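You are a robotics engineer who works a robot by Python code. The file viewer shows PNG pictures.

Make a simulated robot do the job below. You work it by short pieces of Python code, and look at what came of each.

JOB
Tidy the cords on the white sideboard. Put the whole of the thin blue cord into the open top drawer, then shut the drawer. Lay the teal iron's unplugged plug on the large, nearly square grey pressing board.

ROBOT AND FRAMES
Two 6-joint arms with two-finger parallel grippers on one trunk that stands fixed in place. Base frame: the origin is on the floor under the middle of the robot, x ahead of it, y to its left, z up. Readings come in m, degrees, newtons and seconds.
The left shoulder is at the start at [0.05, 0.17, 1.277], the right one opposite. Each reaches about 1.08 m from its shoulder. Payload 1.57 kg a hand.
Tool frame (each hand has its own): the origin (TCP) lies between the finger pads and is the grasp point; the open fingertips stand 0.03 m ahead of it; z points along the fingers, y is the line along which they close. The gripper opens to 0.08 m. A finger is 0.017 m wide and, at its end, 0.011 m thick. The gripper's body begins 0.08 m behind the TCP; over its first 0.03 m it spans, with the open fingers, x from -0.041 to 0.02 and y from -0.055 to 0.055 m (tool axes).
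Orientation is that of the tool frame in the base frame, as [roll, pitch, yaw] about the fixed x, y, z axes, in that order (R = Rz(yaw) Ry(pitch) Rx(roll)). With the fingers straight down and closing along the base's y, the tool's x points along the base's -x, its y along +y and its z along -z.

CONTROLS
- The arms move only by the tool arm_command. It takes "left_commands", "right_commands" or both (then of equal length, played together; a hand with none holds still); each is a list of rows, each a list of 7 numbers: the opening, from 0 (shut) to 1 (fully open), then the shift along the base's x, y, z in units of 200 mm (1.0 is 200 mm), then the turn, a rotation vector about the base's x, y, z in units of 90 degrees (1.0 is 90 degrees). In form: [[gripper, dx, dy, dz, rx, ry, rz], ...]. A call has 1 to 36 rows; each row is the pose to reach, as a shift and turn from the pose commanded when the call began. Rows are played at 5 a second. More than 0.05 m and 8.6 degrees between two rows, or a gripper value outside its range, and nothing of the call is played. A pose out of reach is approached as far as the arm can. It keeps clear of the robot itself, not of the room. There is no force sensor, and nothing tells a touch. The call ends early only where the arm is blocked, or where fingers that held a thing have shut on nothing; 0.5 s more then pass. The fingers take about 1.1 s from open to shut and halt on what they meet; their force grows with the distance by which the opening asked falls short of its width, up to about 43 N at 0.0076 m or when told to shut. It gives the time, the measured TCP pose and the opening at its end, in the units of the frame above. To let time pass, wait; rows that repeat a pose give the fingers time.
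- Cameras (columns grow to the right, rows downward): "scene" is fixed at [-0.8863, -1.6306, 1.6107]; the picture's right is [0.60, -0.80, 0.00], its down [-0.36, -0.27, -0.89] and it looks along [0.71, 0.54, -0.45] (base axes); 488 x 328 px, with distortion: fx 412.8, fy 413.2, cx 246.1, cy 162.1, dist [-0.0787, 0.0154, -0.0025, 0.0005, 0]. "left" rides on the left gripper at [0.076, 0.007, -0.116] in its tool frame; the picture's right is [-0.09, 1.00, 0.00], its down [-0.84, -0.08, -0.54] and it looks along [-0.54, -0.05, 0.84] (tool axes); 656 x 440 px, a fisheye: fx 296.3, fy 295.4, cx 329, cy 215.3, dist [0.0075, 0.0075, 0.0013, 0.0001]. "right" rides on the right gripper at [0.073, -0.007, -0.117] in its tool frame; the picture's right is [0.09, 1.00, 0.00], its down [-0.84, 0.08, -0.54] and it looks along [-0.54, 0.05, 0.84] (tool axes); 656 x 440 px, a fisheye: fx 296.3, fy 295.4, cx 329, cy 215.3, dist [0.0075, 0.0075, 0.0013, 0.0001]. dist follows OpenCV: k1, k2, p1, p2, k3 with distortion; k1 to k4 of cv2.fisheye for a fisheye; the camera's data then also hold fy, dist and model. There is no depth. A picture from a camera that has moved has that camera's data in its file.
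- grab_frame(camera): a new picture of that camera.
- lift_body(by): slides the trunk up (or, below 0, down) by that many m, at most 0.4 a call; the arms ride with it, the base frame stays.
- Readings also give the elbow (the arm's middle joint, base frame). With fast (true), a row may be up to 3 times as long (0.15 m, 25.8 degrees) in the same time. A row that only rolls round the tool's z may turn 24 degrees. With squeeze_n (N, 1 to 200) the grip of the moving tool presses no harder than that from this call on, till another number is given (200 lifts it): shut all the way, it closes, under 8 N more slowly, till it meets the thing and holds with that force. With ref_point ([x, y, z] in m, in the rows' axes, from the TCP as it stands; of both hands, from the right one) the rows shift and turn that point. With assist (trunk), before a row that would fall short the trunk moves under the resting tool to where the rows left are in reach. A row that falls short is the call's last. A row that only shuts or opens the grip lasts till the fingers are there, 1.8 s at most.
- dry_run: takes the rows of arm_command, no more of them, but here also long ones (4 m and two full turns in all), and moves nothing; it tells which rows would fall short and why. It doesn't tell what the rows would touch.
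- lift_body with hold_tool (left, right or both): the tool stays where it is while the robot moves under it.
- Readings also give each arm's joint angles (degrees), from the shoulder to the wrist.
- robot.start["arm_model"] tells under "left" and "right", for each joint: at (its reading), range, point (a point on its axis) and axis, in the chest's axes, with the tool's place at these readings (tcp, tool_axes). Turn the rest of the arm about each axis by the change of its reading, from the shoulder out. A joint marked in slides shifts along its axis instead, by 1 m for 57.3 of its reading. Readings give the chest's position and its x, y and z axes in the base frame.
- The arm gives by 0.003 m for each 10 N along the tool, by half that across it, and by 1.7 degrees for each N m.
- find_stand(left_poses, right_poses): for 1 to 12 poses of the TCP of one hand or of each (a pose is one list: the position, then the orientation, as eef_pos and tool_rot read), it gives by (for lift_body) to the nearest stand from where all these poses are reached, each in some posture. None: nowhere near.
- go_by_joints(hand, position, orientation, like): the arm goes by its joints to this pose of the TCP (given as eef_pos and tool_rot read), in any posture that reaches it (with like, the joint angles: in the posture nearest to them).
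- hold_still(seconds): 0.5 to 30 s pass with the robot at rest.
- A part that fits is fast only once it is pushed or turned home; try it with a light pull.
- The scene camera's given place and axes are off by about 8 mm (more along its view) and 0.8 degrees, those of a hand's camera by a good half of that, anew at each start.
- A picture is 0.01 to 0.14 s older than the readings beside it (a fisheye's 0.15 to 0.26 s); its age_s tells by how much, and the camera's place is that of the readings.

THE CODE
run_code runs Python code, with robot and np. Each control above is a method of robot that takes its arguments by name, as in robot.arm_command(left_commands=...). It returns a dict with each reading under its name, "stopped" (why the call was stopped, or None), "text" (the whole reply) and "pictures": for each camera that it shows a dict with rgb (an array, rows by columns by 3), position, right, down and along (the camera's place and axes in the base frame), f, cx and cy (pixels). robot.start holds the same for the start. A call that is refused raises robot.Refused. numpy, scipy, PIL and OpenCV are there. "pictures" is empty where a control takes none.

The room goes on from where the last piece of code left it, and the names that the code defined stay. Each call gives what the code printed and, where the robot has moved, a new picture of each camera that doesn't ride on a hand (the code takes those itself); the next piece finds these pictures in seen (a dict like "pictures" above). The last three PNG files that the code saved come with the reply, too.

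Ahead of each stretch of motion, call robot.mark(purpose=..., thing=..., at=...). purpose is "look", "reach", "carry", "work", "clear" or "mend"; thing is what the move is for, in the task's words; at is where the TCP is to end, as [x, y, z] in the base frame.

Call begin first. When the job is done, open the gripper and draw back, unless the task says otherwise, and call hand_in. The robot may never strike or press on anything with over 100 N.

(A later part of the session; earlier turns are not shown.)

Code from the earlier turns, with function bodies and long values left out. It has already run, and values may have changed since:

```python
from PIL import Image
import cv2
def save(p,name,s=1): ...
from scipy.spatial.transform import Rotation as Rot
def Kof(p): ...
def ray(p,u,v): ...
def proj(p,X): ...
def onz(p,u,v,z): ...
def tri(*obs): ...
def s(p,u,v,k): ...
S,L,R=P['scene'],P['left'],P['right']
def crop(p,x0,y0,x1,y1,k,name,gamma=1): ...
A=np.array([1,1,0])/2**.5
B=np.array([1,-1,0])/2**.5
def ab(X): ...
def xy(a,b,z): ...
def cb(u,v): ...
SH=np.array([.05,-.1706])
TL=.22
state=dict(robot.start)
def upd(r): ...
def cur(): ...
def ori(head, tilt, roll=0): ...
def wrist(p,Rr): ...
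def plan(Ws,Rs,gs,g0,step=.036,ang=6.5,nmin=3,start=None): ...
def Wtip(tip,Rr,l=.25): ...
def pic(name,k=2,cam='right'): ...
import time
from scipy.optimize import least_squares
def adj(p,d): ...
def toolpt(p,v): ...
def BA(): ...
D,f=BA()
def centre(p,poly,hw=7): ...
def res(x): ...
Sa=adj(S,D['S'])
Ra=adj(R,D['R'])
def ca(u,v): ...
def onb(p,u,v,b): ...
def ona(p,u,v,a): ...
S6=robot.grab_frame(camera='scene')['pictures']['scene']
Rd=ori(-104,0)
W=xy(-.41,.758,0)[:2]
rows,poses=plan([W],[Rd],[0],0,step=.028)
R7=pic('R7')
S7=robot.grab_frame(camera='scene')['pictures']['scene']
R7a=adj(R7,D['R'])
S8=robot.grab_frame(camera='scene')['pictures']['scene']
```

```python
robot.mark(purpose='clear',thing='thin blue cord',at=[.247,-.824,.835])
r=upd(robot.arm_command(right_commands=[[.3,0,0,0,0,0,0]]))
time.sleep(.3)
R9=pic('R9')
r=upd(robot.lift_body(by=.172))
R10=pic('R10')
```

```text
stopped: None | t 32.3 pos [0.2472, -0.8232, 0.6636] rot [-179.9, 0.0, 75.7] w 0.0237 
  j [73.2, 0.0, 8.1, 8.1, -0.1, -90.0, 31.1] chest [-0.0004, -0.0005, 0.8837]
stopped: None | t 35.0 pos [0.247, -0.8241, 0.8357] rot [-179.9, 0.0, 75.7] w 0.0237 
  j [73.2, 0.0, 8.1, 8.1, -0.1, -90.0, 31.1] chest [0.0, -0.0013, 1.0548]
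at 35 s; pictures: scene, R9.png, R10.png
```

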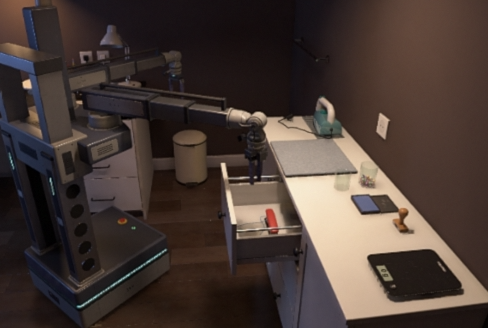

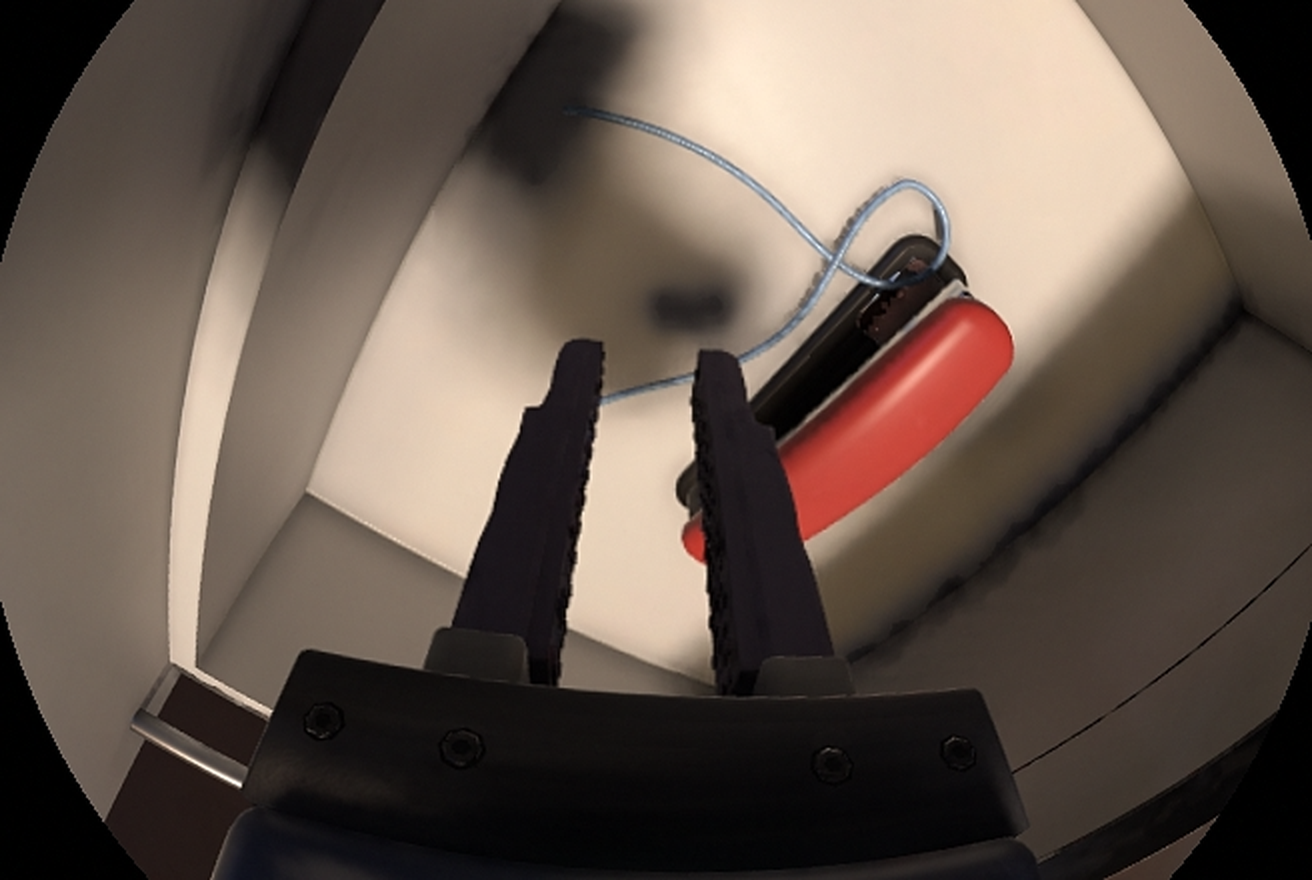

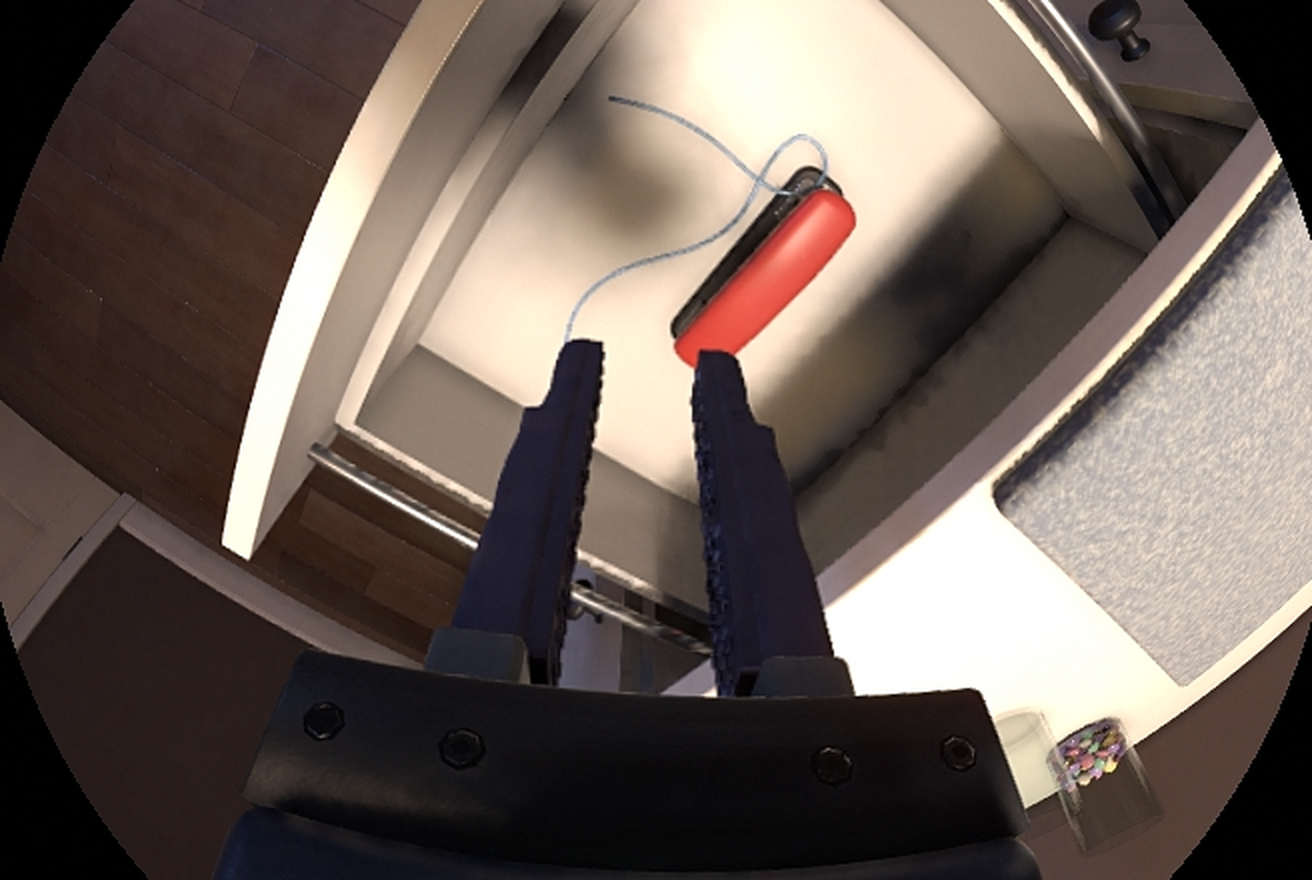

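```python
R10a=adj(R10,D['R'])
for n,o in [('door knob head',[s(Ra,472,253,2),s(R7a,945,30,2),s(R10a,1114,20,2)]),('door knob base',[s(Ra,455,270,2),s(R7a,963,47,2),s(R10a,1136,50,2)]),('front outer',[s(R10a,222,545,2),s(R7a,376,350,2),ca(215,592)])]:
    X,e=tri(*o);print(n,ab(X),e)
Rp=ori(-45,35);W=Wtip(xy(-.40,.605,0),Rp);print(np.linalg.norm(W-SH))
rows,poses=plan([W],[Rp],[.3],.3)
print([ab(p+q.apply([0,0,.03])).round(3).tolist() for p,q in poses])
t=robot.dry_run(right_commands=rows)['text'];print(len(rows),t)
if t.startswith('every'):
    robot.mark(purpose='reach',thing='top drawer',at=[*map(float,poses[-1][0][:2]),.755])
    r=upd(robot.arm_command(right_commands=rows))
    R11=pic('R11')
    r=upd(robot.lift_body(by=-.118))
    R12=pic('R12')
    print(ab(toolpt(R12,[-.0085,0,.03])))
```

```text
door knob head [-0.1423  0.8662  0.6669] [0.002, 0.0021, 0.0012]
door knob base [-0.1422  0.888   0.6689] [0.0012, 0.0022, 0.0012]
front outer [-0.6261  0.6418  0.775 ] [0.0017, 0.0013, 0.0005]
0.43869461152525563
[[-0.41, 0.752, 0.806], [-0.414, 0.742, 0.806], [-0.419, 0.729, 0.807], [-0.422, 0.716, 0.81], [-0.424, 0.703, 0.812], [-0.425, 0.691, 0.816], [-0.424, 0.678, 0.82], [-0.422, 0.665, 0.825], [-0.418, 0.651, 0.831], [-0.414, 0.637, 0.837], [-0.408, 0.622, 0.843], [-0.403, 0.611, 0.848], [-0.4, 0.605, 0.851]]
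13 every row is in reach
stopped: None | t 38.6 pos [0.1345, -0.697, 0.8757] rot [179.8, 35.0, 135.1] w 0.0237 
  j [90.8, 0.0, 1.1, 1.1, 26.9, -66.7, -51.7] chest [0.0002, 0.0002, 1.057]
stopped: None | t 40.6 pos [0.1332, -0.698, 0.7569] rot [179.8, 35.1, 135.1] w 0.0237 
  j [90.8, 0.0, 1.1, 1.1, 27.0, -66.6, -51.7] chest [-0.0007, -0.0003, 0.9374]
[-0.3992  0.612   0.7372]
at 41 s; pictures: scene, R11.png, R12.png
```

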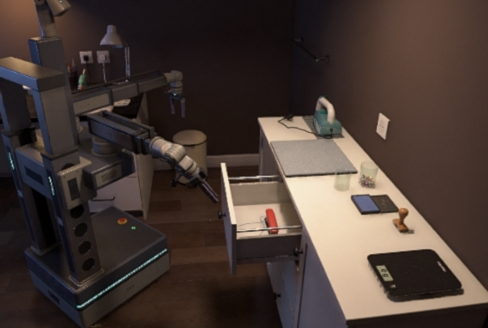

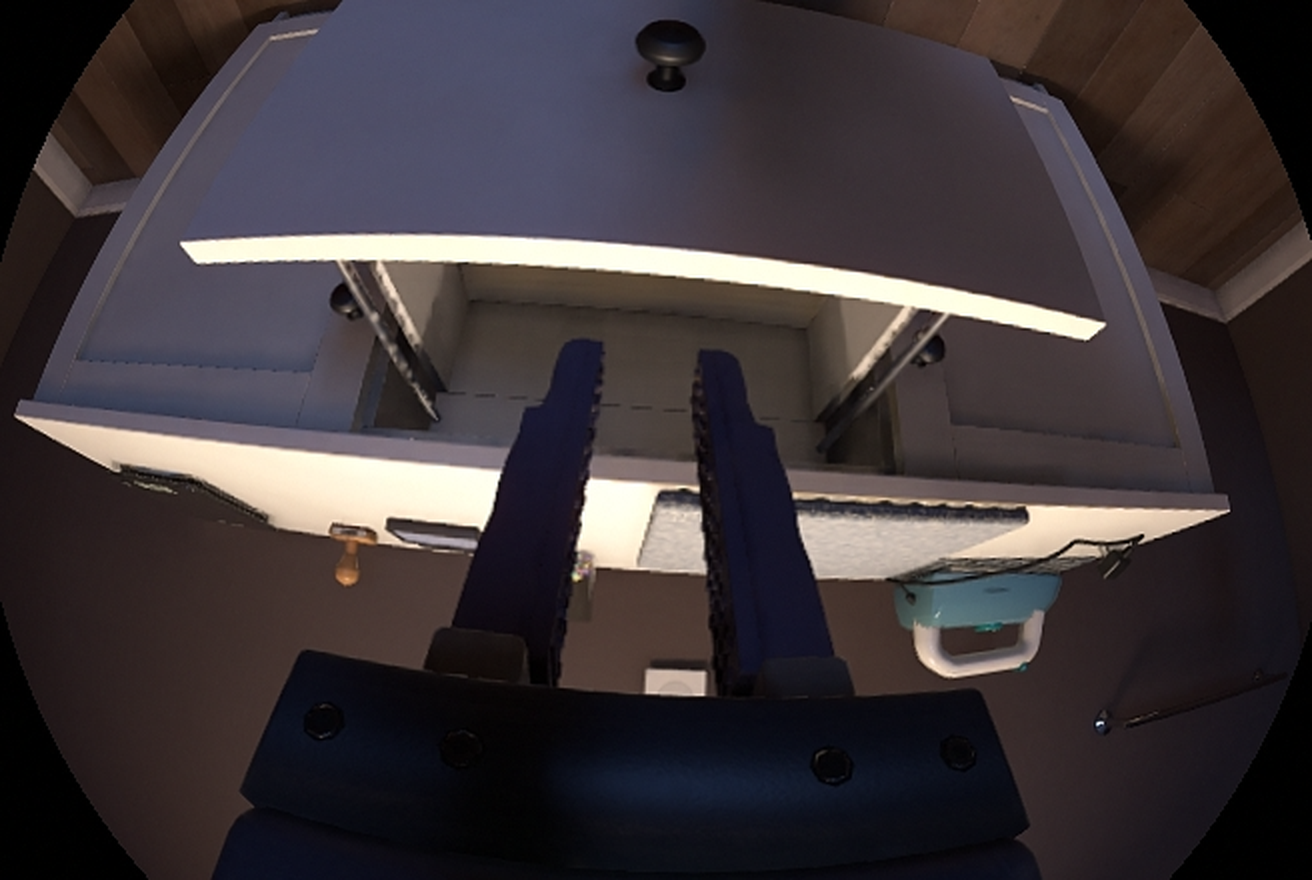

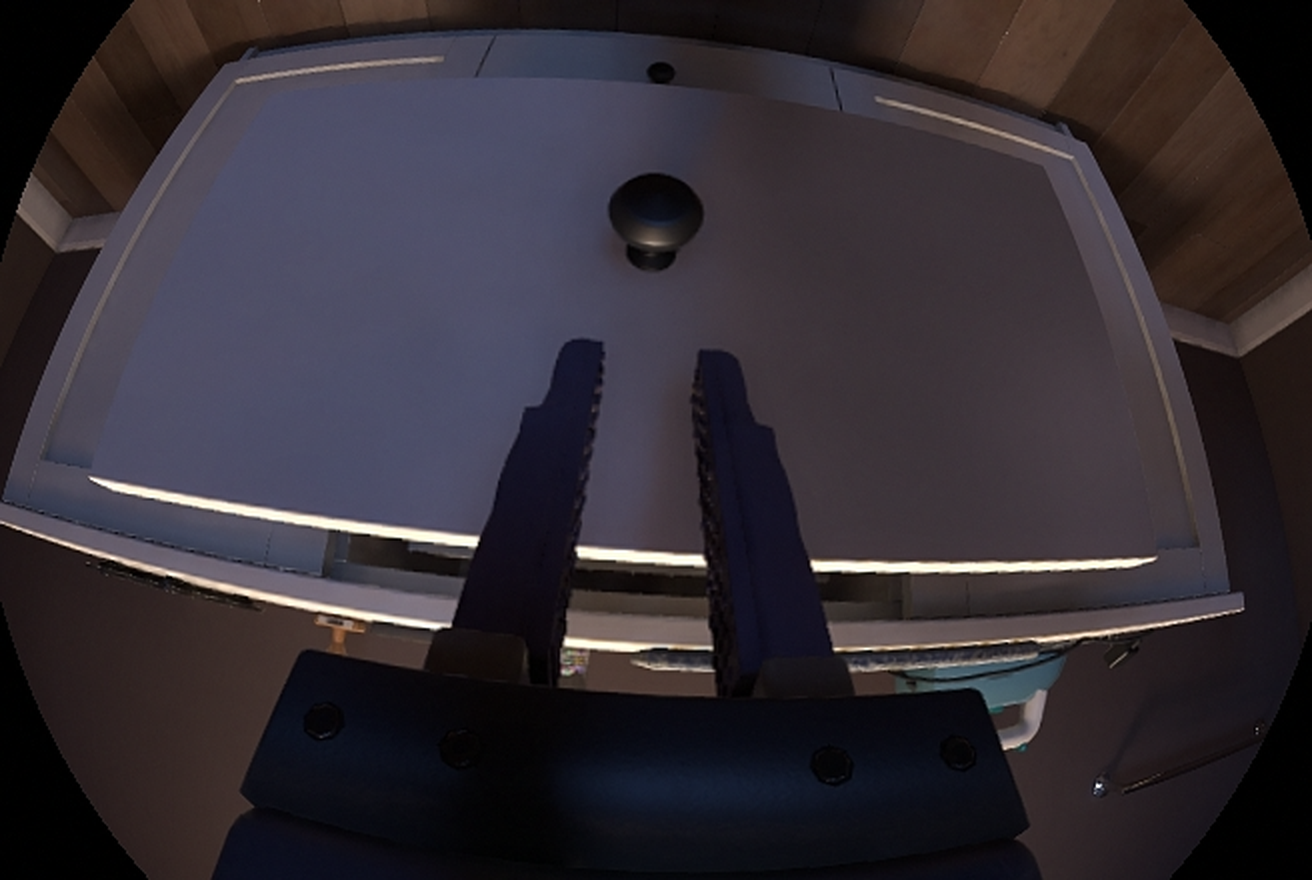

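```python
R11a=adj(R11,D['R']);R12a=adj(R12,D['R'])
for n,o in [('knob head',[s(R11a,670,43,2),s(R12a,656,211,2),s(R7a,524,79,2)]),('corner',[s(R11a,180,243,2),s(R12a,89,478,2),s(R10a,222,545,2)]),('corner',[s(R11a,1106,325,2),s(R12a,1157,558,2),s(Ra,637,48,2)]),('top corner',[s(R11a,1229,511,2),s(R12a,1244,609,2),s(Ra,757,632,2)]),('plug',[s(R11a,1115,567,2),s(R12a,1120,654,2),s(Ra,600,677,2),s(Sa,867,351,3)])]:
    X,e=tri(*o);print(n,X,ab(X),e)
ds=np.cumsum([.006,.012,.009,.008,.012,.018,.02,.02,.02,.02,.02,.02,.02,.02,.018,.014,.01,.006,.004,.003]);print(ds[-1])
rows=[[.3,*map(float,B*d/.2),0,0,0] for d in ds]
t=robot.dry_run(right_commands=rows)['text'];print(t)
if t.startswith('every'):
    robot.mark(purpose='work',thing='top drawer',at=list(map(float,cur()[0]+B*ds[-1])))
    r=upd(robot.arm_command(right_commands=rows))
    time.sleep(.3)
    R13=pic('R13')
    print(ab(toolpt(R13,[-.0085,0,.03])))
    S13=robot.grab_frame(camera='scene')['pictures']['scene']
    crop(S13,215,130,355,300,6,'b.png',.6)
```

```text
knob head [ 0.154  -0.7186  0.6598] [-0.3992  0.617   0.6598] [0.0017, 0.0013, 0.0006]
corner [ 0.0101 -0.8982  0.7751] [-0.6279  0.6423  0.7751] [0.0015, 0.0013, 0.0006]
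corner [ 0.3309 -0.5749  0.7774] [-0.1725  0.6405  0.7774] [0.0009, 0.0009, 0.0004]
top corner [ 0.8317 -0.4118  0.801 ] [0.2969 0.8793 0.801 ] [0.0016, 0.0013, 0.0009]
plug [ 0.8861 -0.5698  0.8292] [0.2237 1.0295 0.8292] [0.0041, 0.0017, 0.0011, 0.0059]
0.27999999999999997
every row is in reach
stopped: None | t 45.0 pos [0.3303, -0.895, 0.756] rot [179.7, 35.1, 135.1] w 0.0239 
  j [73.3, 0.0, 7.6, 7.6, 18.7, -59.7, -33.6] chest [-0.0005, -0.0005, 0.9373]
[-0.3991  0.8906  0.7363]
at 45 s; pictures: scene, R13.png, b.png
```

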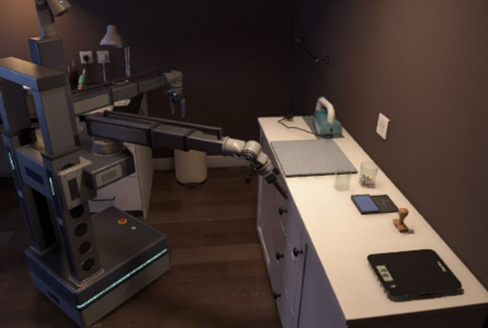

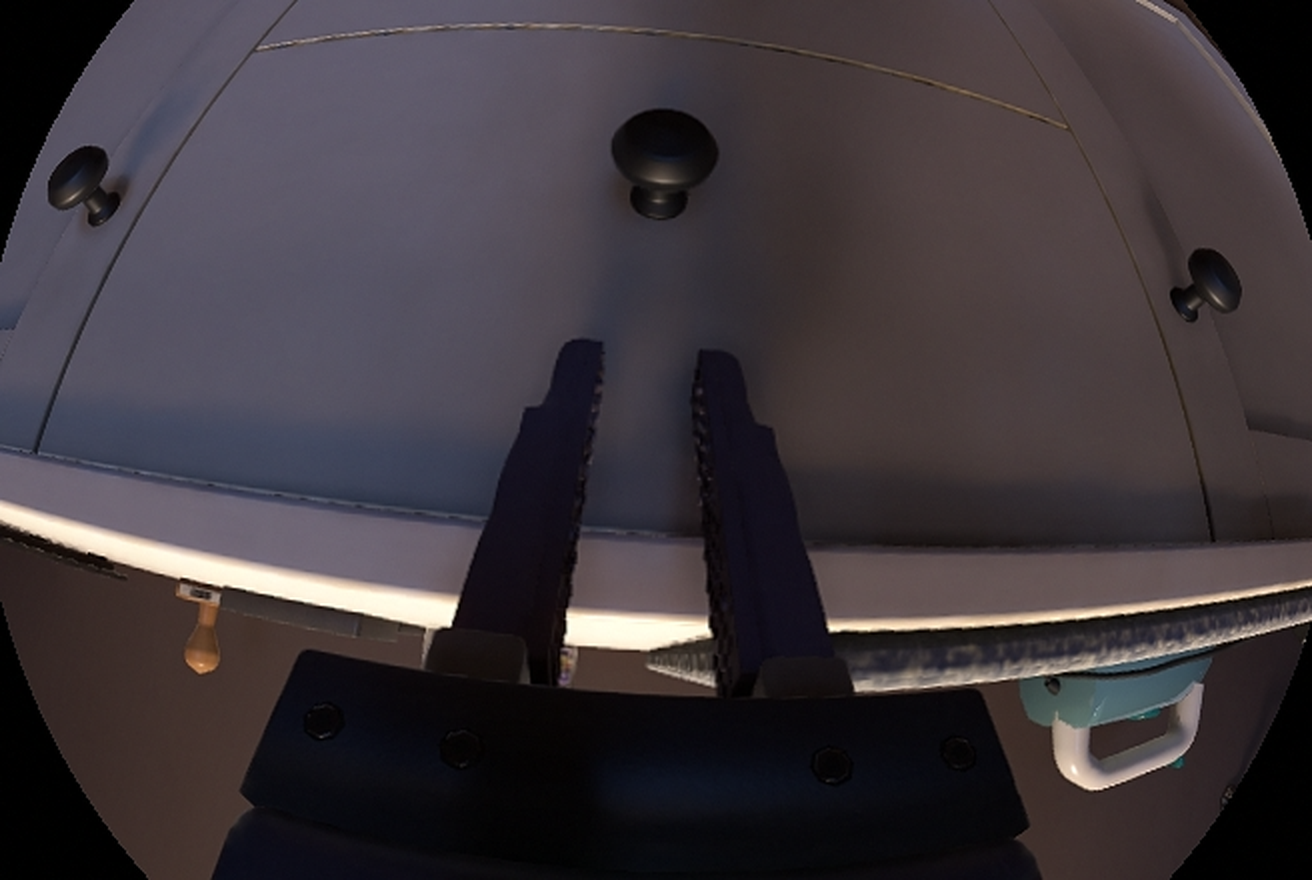

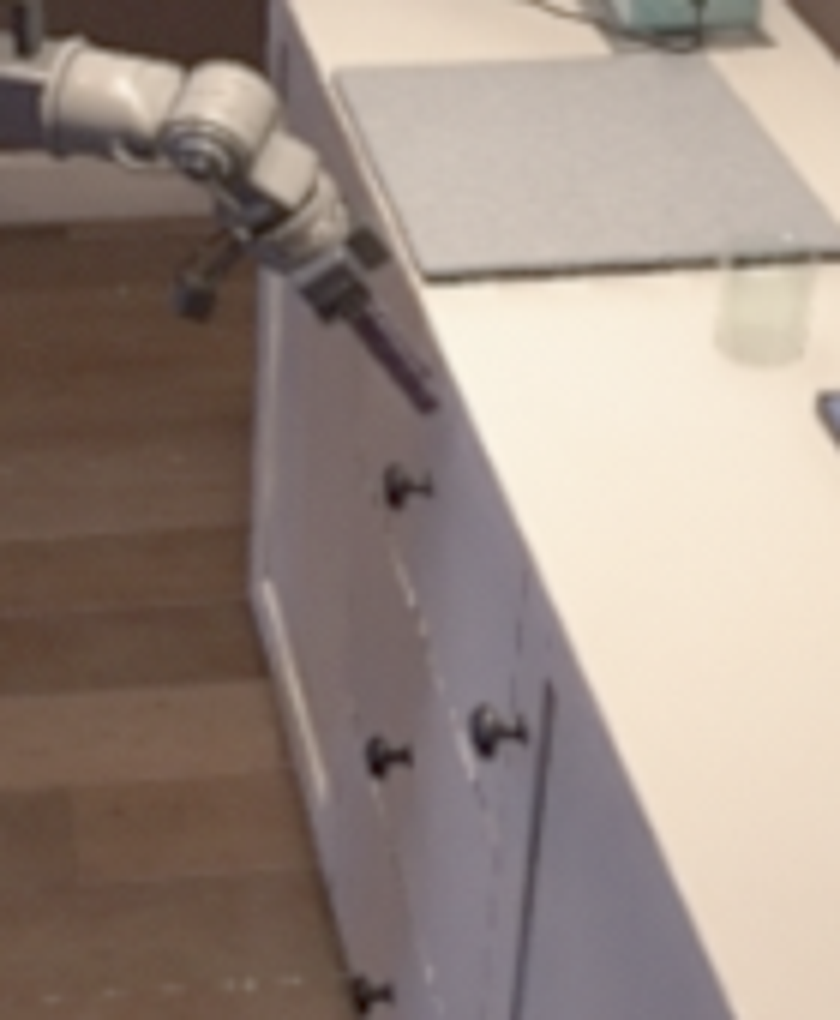

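```python
def tile(p,u,v,k=10,n=450,g=.6):
    M=np.array([[1/k,0,u-n/2/k],[0,1/k,v-n/2/k]])
    t=cv2.warpAffine(p['rgb'],M,(n,n),flags=cv2.INTER_CUBIC|cv2.WARP_INVERSE_MAP);return (255*(t/255.)**g).astype(np.uint8)
fr=[robot.grab_frame(camera='scene')['pictures']['scene']['rgb'].astype(float) for i in range(4)]
Sm=dict(Sa);Sm['rgb']=np.mean(fr,0).astype(np.uint8)
Image.fromarray(np.vstack([np.hstack([tile(R,302,332),tile(L,20,215),tile(Sm,288,120,14)]),np.hstack([tile(R11,556,280),tile(R12,560,325),tile(R11,505,290,3)])])).save('a.png')
La=adj(L,D['L'])
for uv in [(420,590),(490,605),(545,607),(590,627),(630,637),(640,647),(632,660),(615,668)]:
    print(ab(onz(*s(Ra,*uv,2),.805)))
print('iron cord exit',ab(tri(s(R11a,909,594,2),s(Sa,994,389,3),s(adj(R13,D['R']),1052,685,2))[0]))
print('iron top button',ab(tri(s(R11a,1023,667,2),s(Sa,966,290,3))[0]))
```

```text
[0.0363 1.101  0.805 ]
[0.0937 1.0571 0.805 ]
[0.1285 1.0138 0.805 ]
[0.1778 1.0006 0.805 ]
[0.2149 0.9802 0.805 ]
[0.2345 0.9838 0.805 ]
[0.2473 1.0061 0.805 ]
[0.2477 1.0309 0.805 ]
iron cord exit [-0.0122  1.1855  0.8411]
iron top button [0.1791 1.1864 0.9472]
at 45 s; pictures: a.png
```

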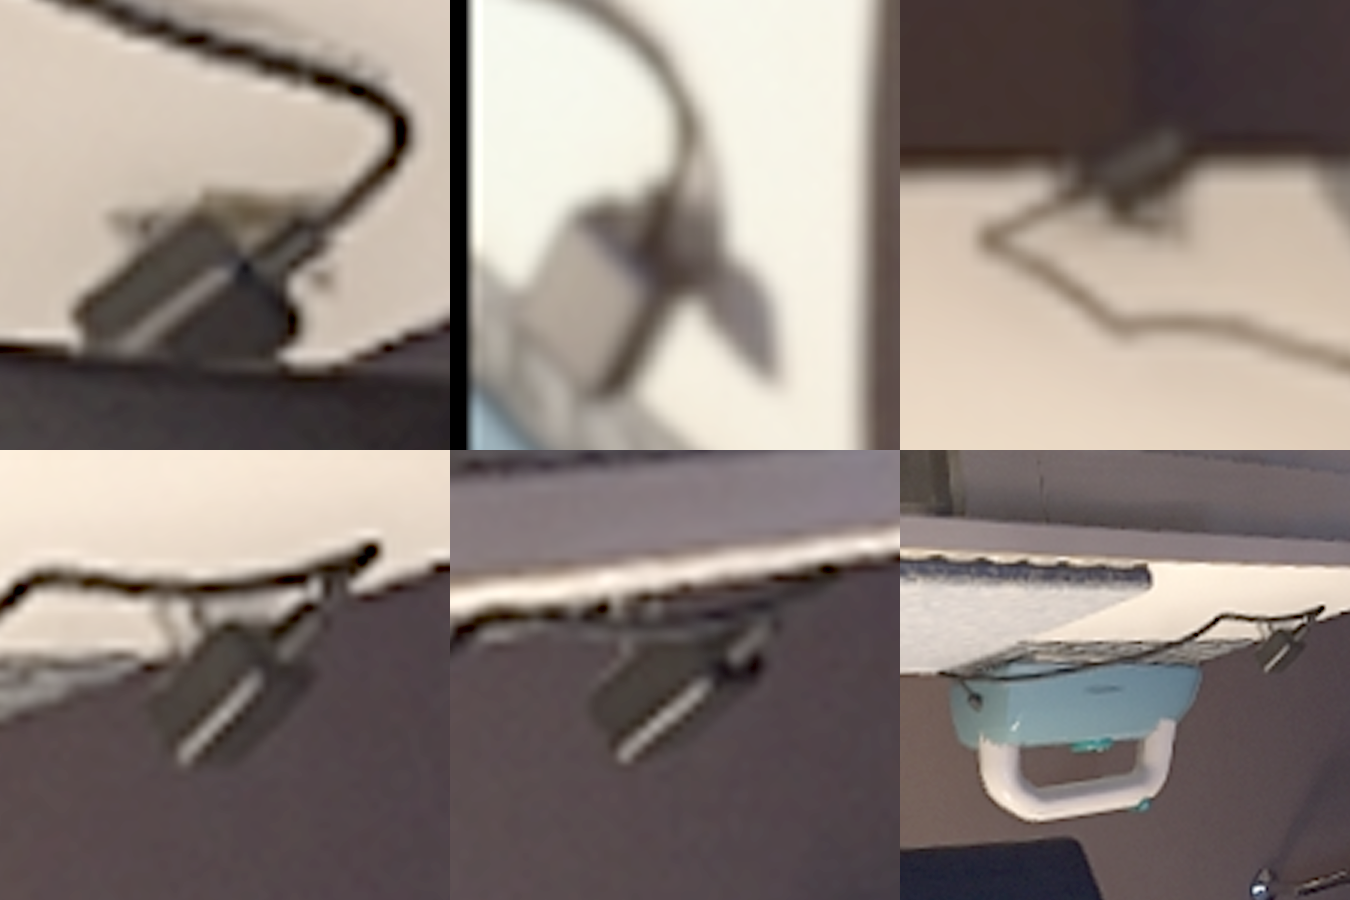

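```python
robot.mark(purpose='clear',thing='top drawer',at=list(map(float,cur()[0]-B*.045)))
r=upd(robot.arm_command(right_commands=[[.3,*map(float,-B*d/.2),0,0,0] for d in(.01,.032,.045)]))
robot.mark(purpose='reach',thing="iron's plug",at=[.883,-.565,.84])
r=upd(robot.lift_body(by=.20))
R14=pic('R14')
Rq=ori(-55,22);W=Wtip([.886,-.570],Rq,.235);print(np.linalg.norm(W-SH))
rows,poses=plan([W],[Rq],[1],.3,step=.042)
print([ab(p+q.apply([0,0,.03])).round(3).tolist() for p,q in poses][::3])
t=robot.dry_run(right_commands=rows)['text'];print(len(rows),t)
if t.startswith('every'):
    r=upd(robot.arm_command(right_commands=rows))
    time.sleep(.3)
    R15=pic('R15')
```

```text
stopped: None | t 46.0 pos [0.2998, -0.8642, 0.7575] rot [179.8, 35.0, 135.1] w 0.0239 
  j [75.1, 0.0, 6.5, 6.5, 19.7, -60.4, -35.6] chest [-0.0005, -0.0005, 0.9374]
stopped: None | t 48.8 pos [0.3011, -0.8642, 0.9568] rot [179.8, 35.0, 135.1] w 0.0239 
  j [75.1, 0.0, 6.5, 6.5, 19.6, -60.4, -35.6] chest [0.0005, -0.0008, 1.1379]
0.8509630026195998
[[-0.385, 0.845, 0.932], [-0.28, 0.879, 0.926], [-0.166, 0.915, 0.921], [-0.051, 0.951, 0.916], [0.065, 0.987, 0.911], [0.18, 1.022, 0.907]]
18 every row is in reach
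stopped: None | t 50.5 pos [0.393, -0.8162, 0.9527] rot [-180.0, 33.0, 133.5] w 0.0349 
  j [65.0, 0.0, 6.2, 6.2, 11.8, -58.8, -21.9] chest [0.0006, -0.0007, 1.1379]
at 51 s; pictures: scene, R14.png, R15.png
```

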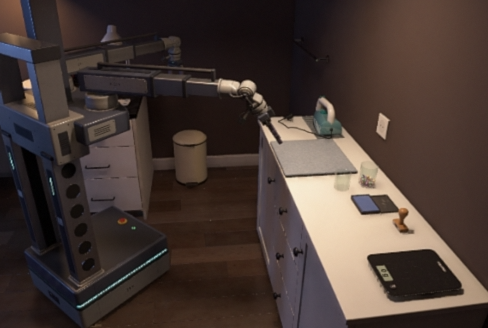

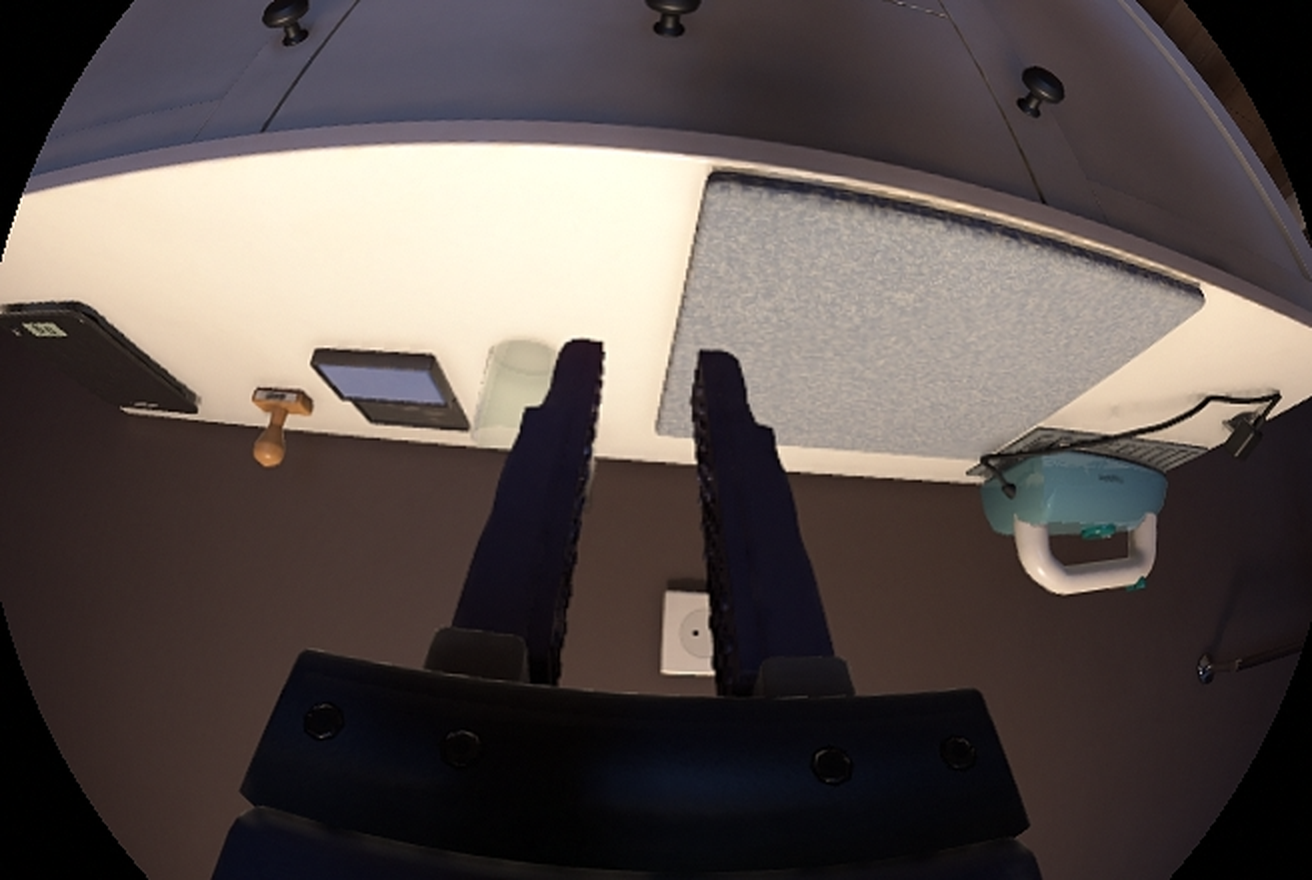

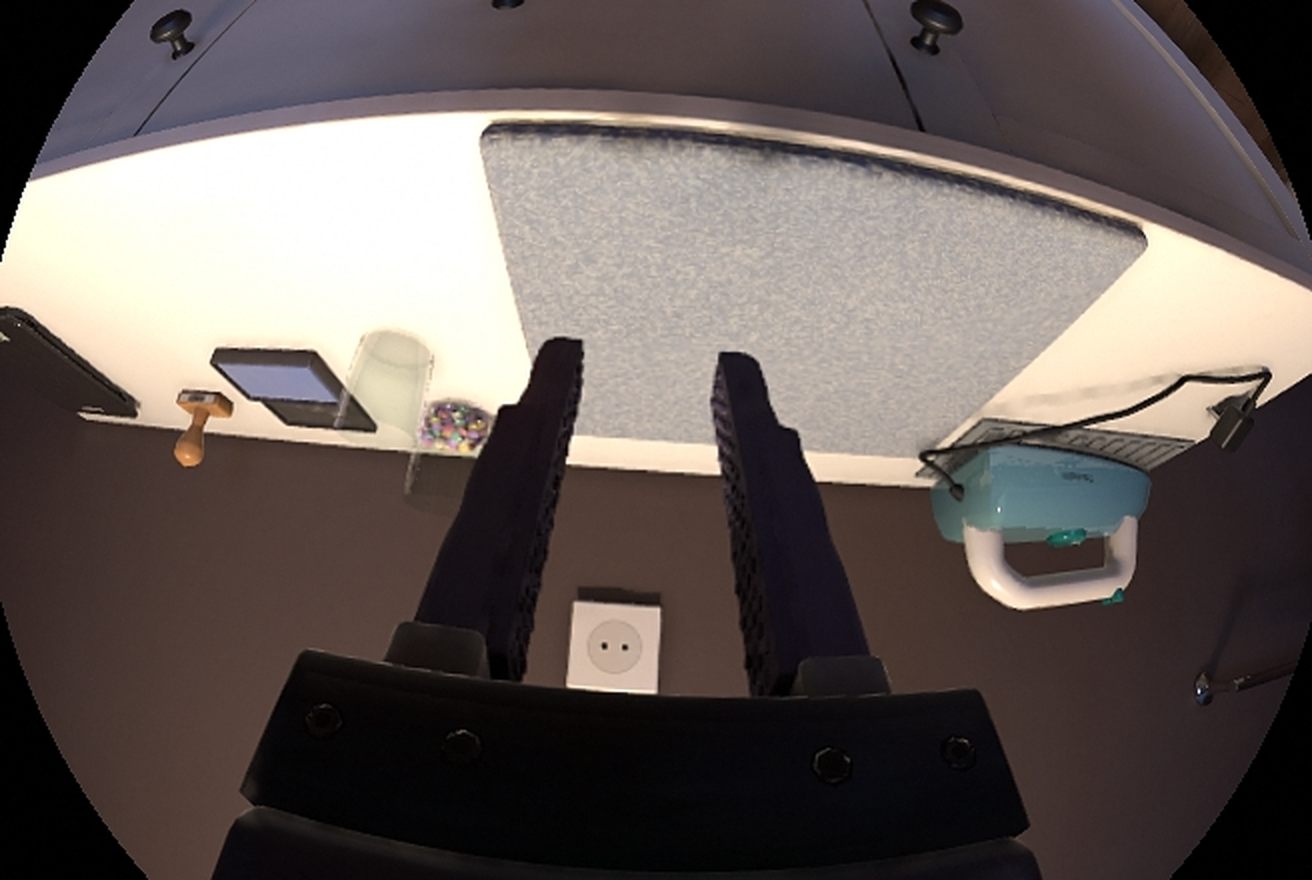

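```python
print(r['text'])
rows,poses=plan([W],[Rq],[1],.44,step=.036)
print(len(rows),robot.dry_run(right_commands=rows)['text'])
print(np.array(rows))
```

```text
t: 50.5
left_eef_pos: [0.7924, 0.1696, 0.9183]
left_tool_rot: [179.9, 0.0, 180.0]
left_grip_width: 0.0799
left_joint angles: [0.0, 0.0, 8.9, 10.7, 0.0, -90.0, 0.0]
left_elbow: [0.6936, 0.1693, 1.1377]
right_eef_pos: [0.393, -0.8162, 0.9527]
right_tool_rot: [-180.0, 33.0, 133.5]
right_grip_width: 0.0349
right_joint angles: [65.0, 0.0, 6.2, 6.2, 11.8, -58.8, -21.9]
right_elbow: [0.2686, -0.6354, 1.1428]
right hand out of reach, approached as far as the arm can: row 4 (row 4: the arm can't take that pose from this posture; short by 0.02 m and 1.0 degrees)
right joints allow a turn about the tool's z of: [190.0, -150.0]
trunk travel left (down, up): [-0.644, 0.326]
chest position: [0.0006, -0.0007, 1.1379]
chest axes: [[1.0, 0.0001, -0.0003], [-0.0001, 1.0, 0.0008], [0.0003, -0.0008, 1.0]]
18 every row is in reach
[[ 0.4521  0.0529  0.0267 -0.0025  0.002   0.0017 -0.002 ]
 [ 0.478   0.1663  0.0838 -0.0077  0.0064  0.0053 -0.0064]
 [ 0.5126  0.3174  0.1602 -0.0146  0.0123  0.01   -0.0122]
 [ 0.5472  0.4685  0.2368 -0.0214  0.0181  0.0148 -0.018 ]
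 [ 0.5817  0.6196  0.3135 -0.028   0.024   0.0196 -0.0238]
 [ 0.6163  0.7707  0.3904 -0.0345  0.0298  0.0244 -0.0296]
 [ 0.6509  0.9219  0.4674 -0.0408  0.0357  0.0291 -0.0355]
 [ 0.6854  1.073   0.5446 -0.0471  0.0415  0.0339 -0.0413]
 [ 0.72    1.2241  0.6219 -0.0532  0.0474  0.0387 -0.0471]
 [ 0.7546  1.3753  0.6994 -0.0591  0.0532  0.0435 -0.0529]
 [ 0.7891  1.5264  0.7771 -0.0649  0.0591  0.0483 -0.0587]
 [ 0.8237  1.6776  0.8549 -0.0706  0.0649  0.053  -0.0645]
 [ 0.8583  1.8288  0.9329 -0.0762  0.0708  0.0578 -0.0703]
 [ 0.8928  1.98    1.011  -0.0816  0.0766  0.0626 -0.0761]
 [ 0.9274  2.1312  1.0892 -0.0868  0.0825  0.0674 -0.0819]
 [ 0.962   2.2825  1.1676 -0.0919  0.0883  0.0721 -0.0878]
 [ 0.9879  2.3959  1.2265 -0.0956  0.0927  0.0757 -0.0921]
 [ 1.      2.4489  1.254  -0.0974  0.0947  0.0774 -0.0942]]
at 51 s; pictures: scene
```

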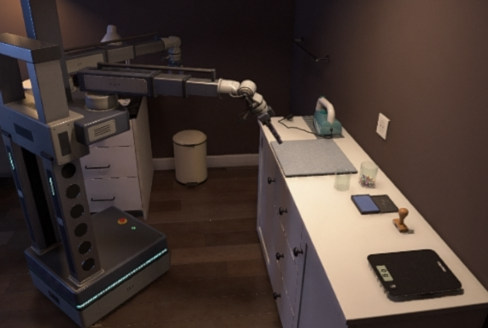

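```python
def upd(r):
    for k,v in r.items():
        if k not in('pictures',): state[k]=v
    print('stopped:',r['stopped'],'| t',r.get('t'),'pos',state['right_eef_pos'],'rot',state['right_tool_rot'],'w',state['right_grip_width'],'\n  j',state['right_joint angles'],'chest',state['chest position'])
    for l in r['text'].split('\n'):
        if not l.startswith(('t:','left_','right_','chest','trunk travel')): print('  !!',l)
    return r
rows,poses=plan([W],[Rq],[1],.44,step=.027)
print(len(rows),poses[-1][0])
r=upd(robot.arm_command(right_commands=rows))
time.sleep(.3)
R16=pic('R16')
crop(R16,250,40,410,170,8,'a.png',.6)
```

```text
23 [ 0.8828 -0.5654  0.9332]
stopped: None | t 53.2 pos [0.5975, -0.7128, 0.9438] rot [179.8, 28.3, 130.0] w 0.0549 
  j [44.0, 0.0, 7.6, 7.6, -3.1, -61.8, 6.8] chest [0.0009, -0.0005, 1.1379]
  !! right hand out of reach, approached as far as the arm can: row 10 (row 10: the arm can't take that pose from this posture; short by 0.009 m and 0.0 degrees)
  !! right joints allow a turn about the tool's z of: [160.0, -180.0]
at 53 s; pictures: scene, R16.png, a.png
```

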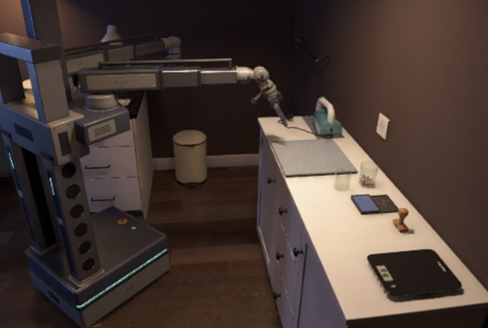

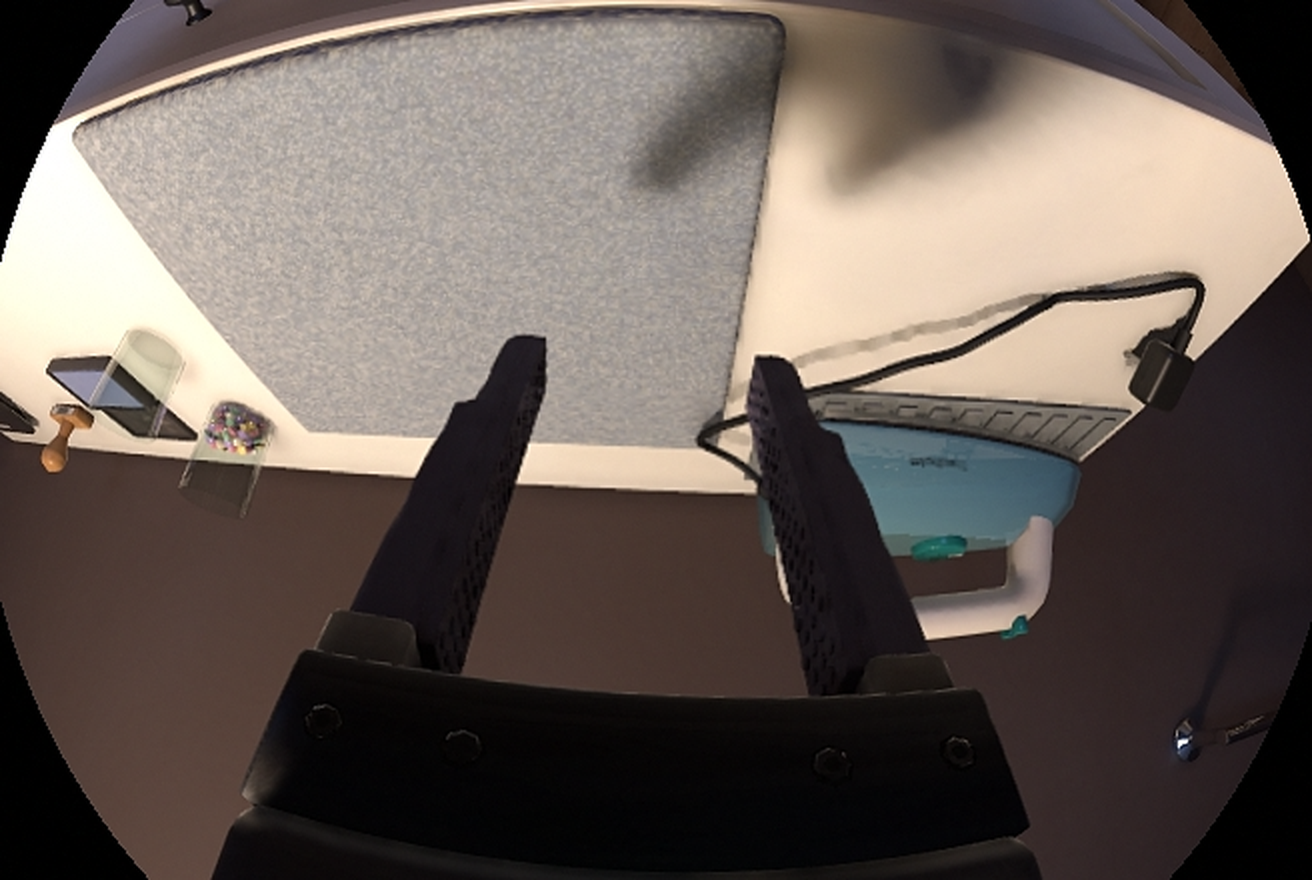

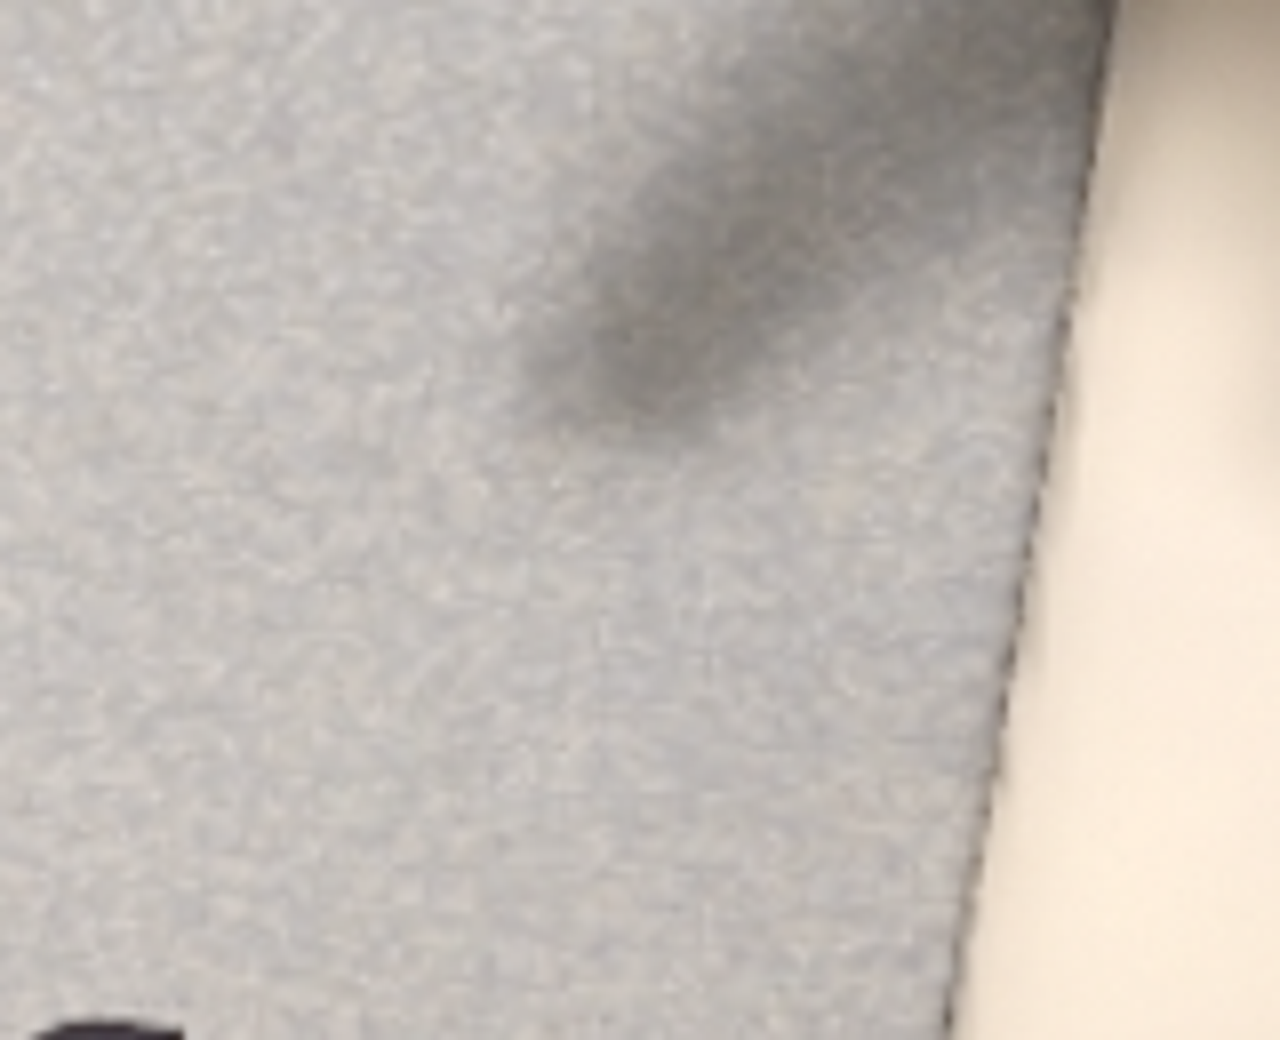

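```python
Image.fromarray(np.hstack([tile(R16,582,178,10,700,.5),tile(R15,616,207,14,700,.5)])).save('a.png')
```

```text
at 53 s; pictures: a.png
```

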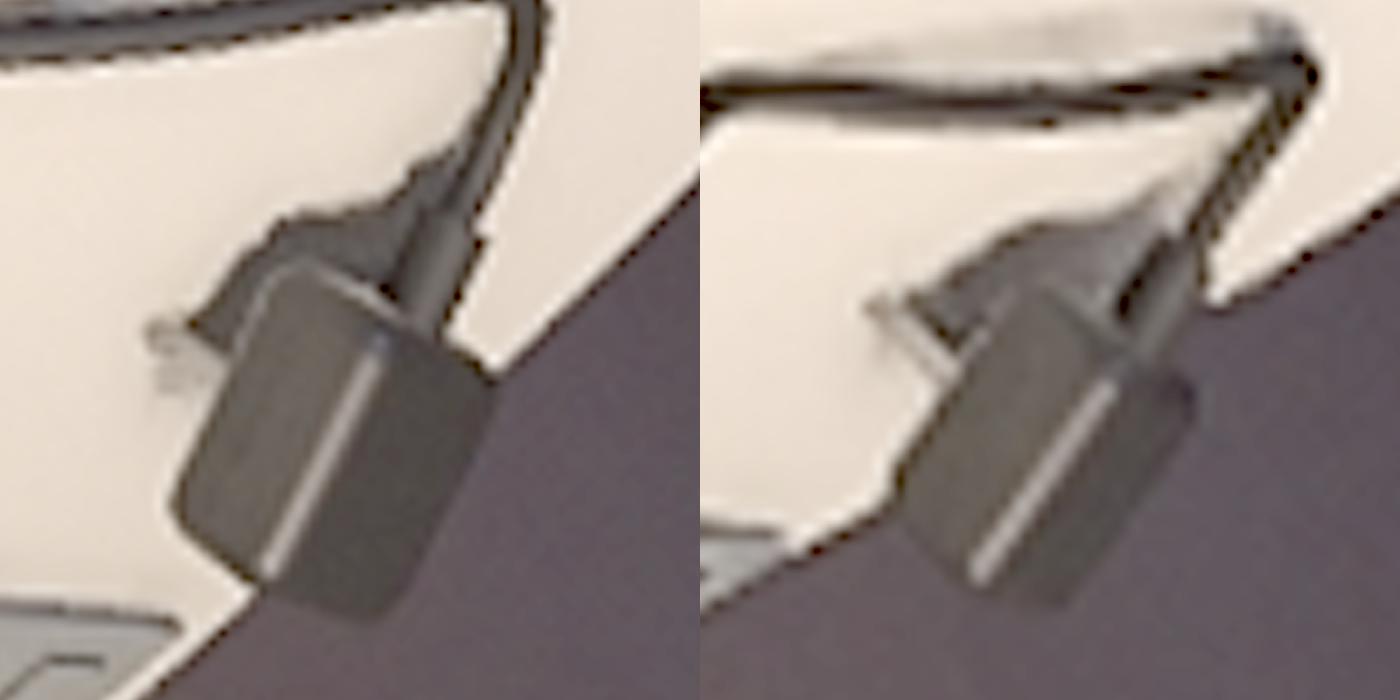

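```python
R16a=adj(R16,D['R']);R15a=adj(R15,D['R'])
def T(p,u,v,k,n,ox=0,oy=0): return lambda x,y:(p,u+(x-ox-n/2)/k,v+(y-oy-n/2)/k)
t16=T(R16a,582,178,10,700);t15=T(R15a,616,207,14,700,700);t0=T(Ra,302,332,10,450);tl=T(La,20,215,10,450,450);t11=T(R11a,556,280,10,450,0,450)
# box axes: 0 away from cord, 1 across (+ = +a), 2 up (away from pins)
obs=[((-1,-1,1),t16(388,332)),((1,-1,1),t16(262,592)),((-1,-1,-1),t16(285,252)),((1,-1,-1),t16(160,515)),((-1,1,1),t16(505,380)),((1,1,1),t16(385,632)),
((-1,-1,1),t15(1135,358)),((1,-1,1),t15(970,592)),((-1,-1,-1),t15(1030,270)),((1,-1,-1),t15(875,505)),((-1,1,1),t15(1210,385)),((1,1,1),t15(1060,618)),
((-1,-1,1),t0(248,262)),((-1,-1,-1),t0(205,210)),((1,-1,-1),t0(65,318)),((-1,1,1),t0(305,320)),
((-1,-1,1),t11(272,665)),((1,-1,1),t11(178,770)),((-1,-1,-1),t11(232,620)),((1,-1,-1),t11(142,710))]
def fitbox(obs,x0):
    def res(x):
        Rb=Rot.from_euler('ZYX',x[3:6],degrees=True)
        return np.concatenate([proj(p,x[:3]+Rb.apply(np.array(sg)*x[6:9]/2))[0]-[u,v] for sg,(p,u,v) in obs])
    so=least_squares(res,x0,x_scale=[.01]*3+[10]*3+[.01]*3);print(so.cost,so.x,ab(so.x[:3]));return so.x
bx=fitbox(obs,[.886,-.57,.829,-55,-35,0,.04,.04,.02])
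```

```text
7.992213880888039 [  0.9025  -0.5687   0.8274 -56.0774 -30.8996   1.9338   0.0376   0.0279
   0.021 ] [0.236  1.0403 0.8274]
at 53 s; pictures: none, as the robot has not moved
```

```python
Rq=ori(-56,24);W=Wtip(bx[:2],Rq,.238);print(np.linalg.norm(W-SH))
def goj(W,Rq):
    wz=wrist(*cur())[2];p=np.r_[W[:2],wz]+Rq.apply([0,0,TL]);print('target',p)
    return upd(robot.go_by_joints(hand='right',position=list(map(float,p)),orientation=list(map(float,Rq.as_euler('xyz',degrees=True))),like=list(state['right_joint angles'])))
robot.mark(purpose='reach',thing="iron's plug",at=[.898,-.563,.844])
r=goj(W,Rq)
time.sleep(.3)
R17=pic('R17')
R17a=adj(R17,D['R']);uv=proj(R17a,bx[:3])[0].round();print(uv)
Image.fromarray(tile(R17,*uv,8,800,.5)).save('a.png')
```

```text
0.8592724419811288
target [ 0.8984 -0.5626  0.9365]
stopped: None | t 55.6 pos [0.8976, -0.5635, 0.9366] rot [179.9, 24.0, 124.0] w 0.0549 
  j [21.9, 0.0, 13.1, 13.1, -13.9, -70.2, 36.5] chest [0.0006, -0.0009, 1.1372]
[332.  94.]
at 56 s; pictures: scene, R17.png, a.png
```

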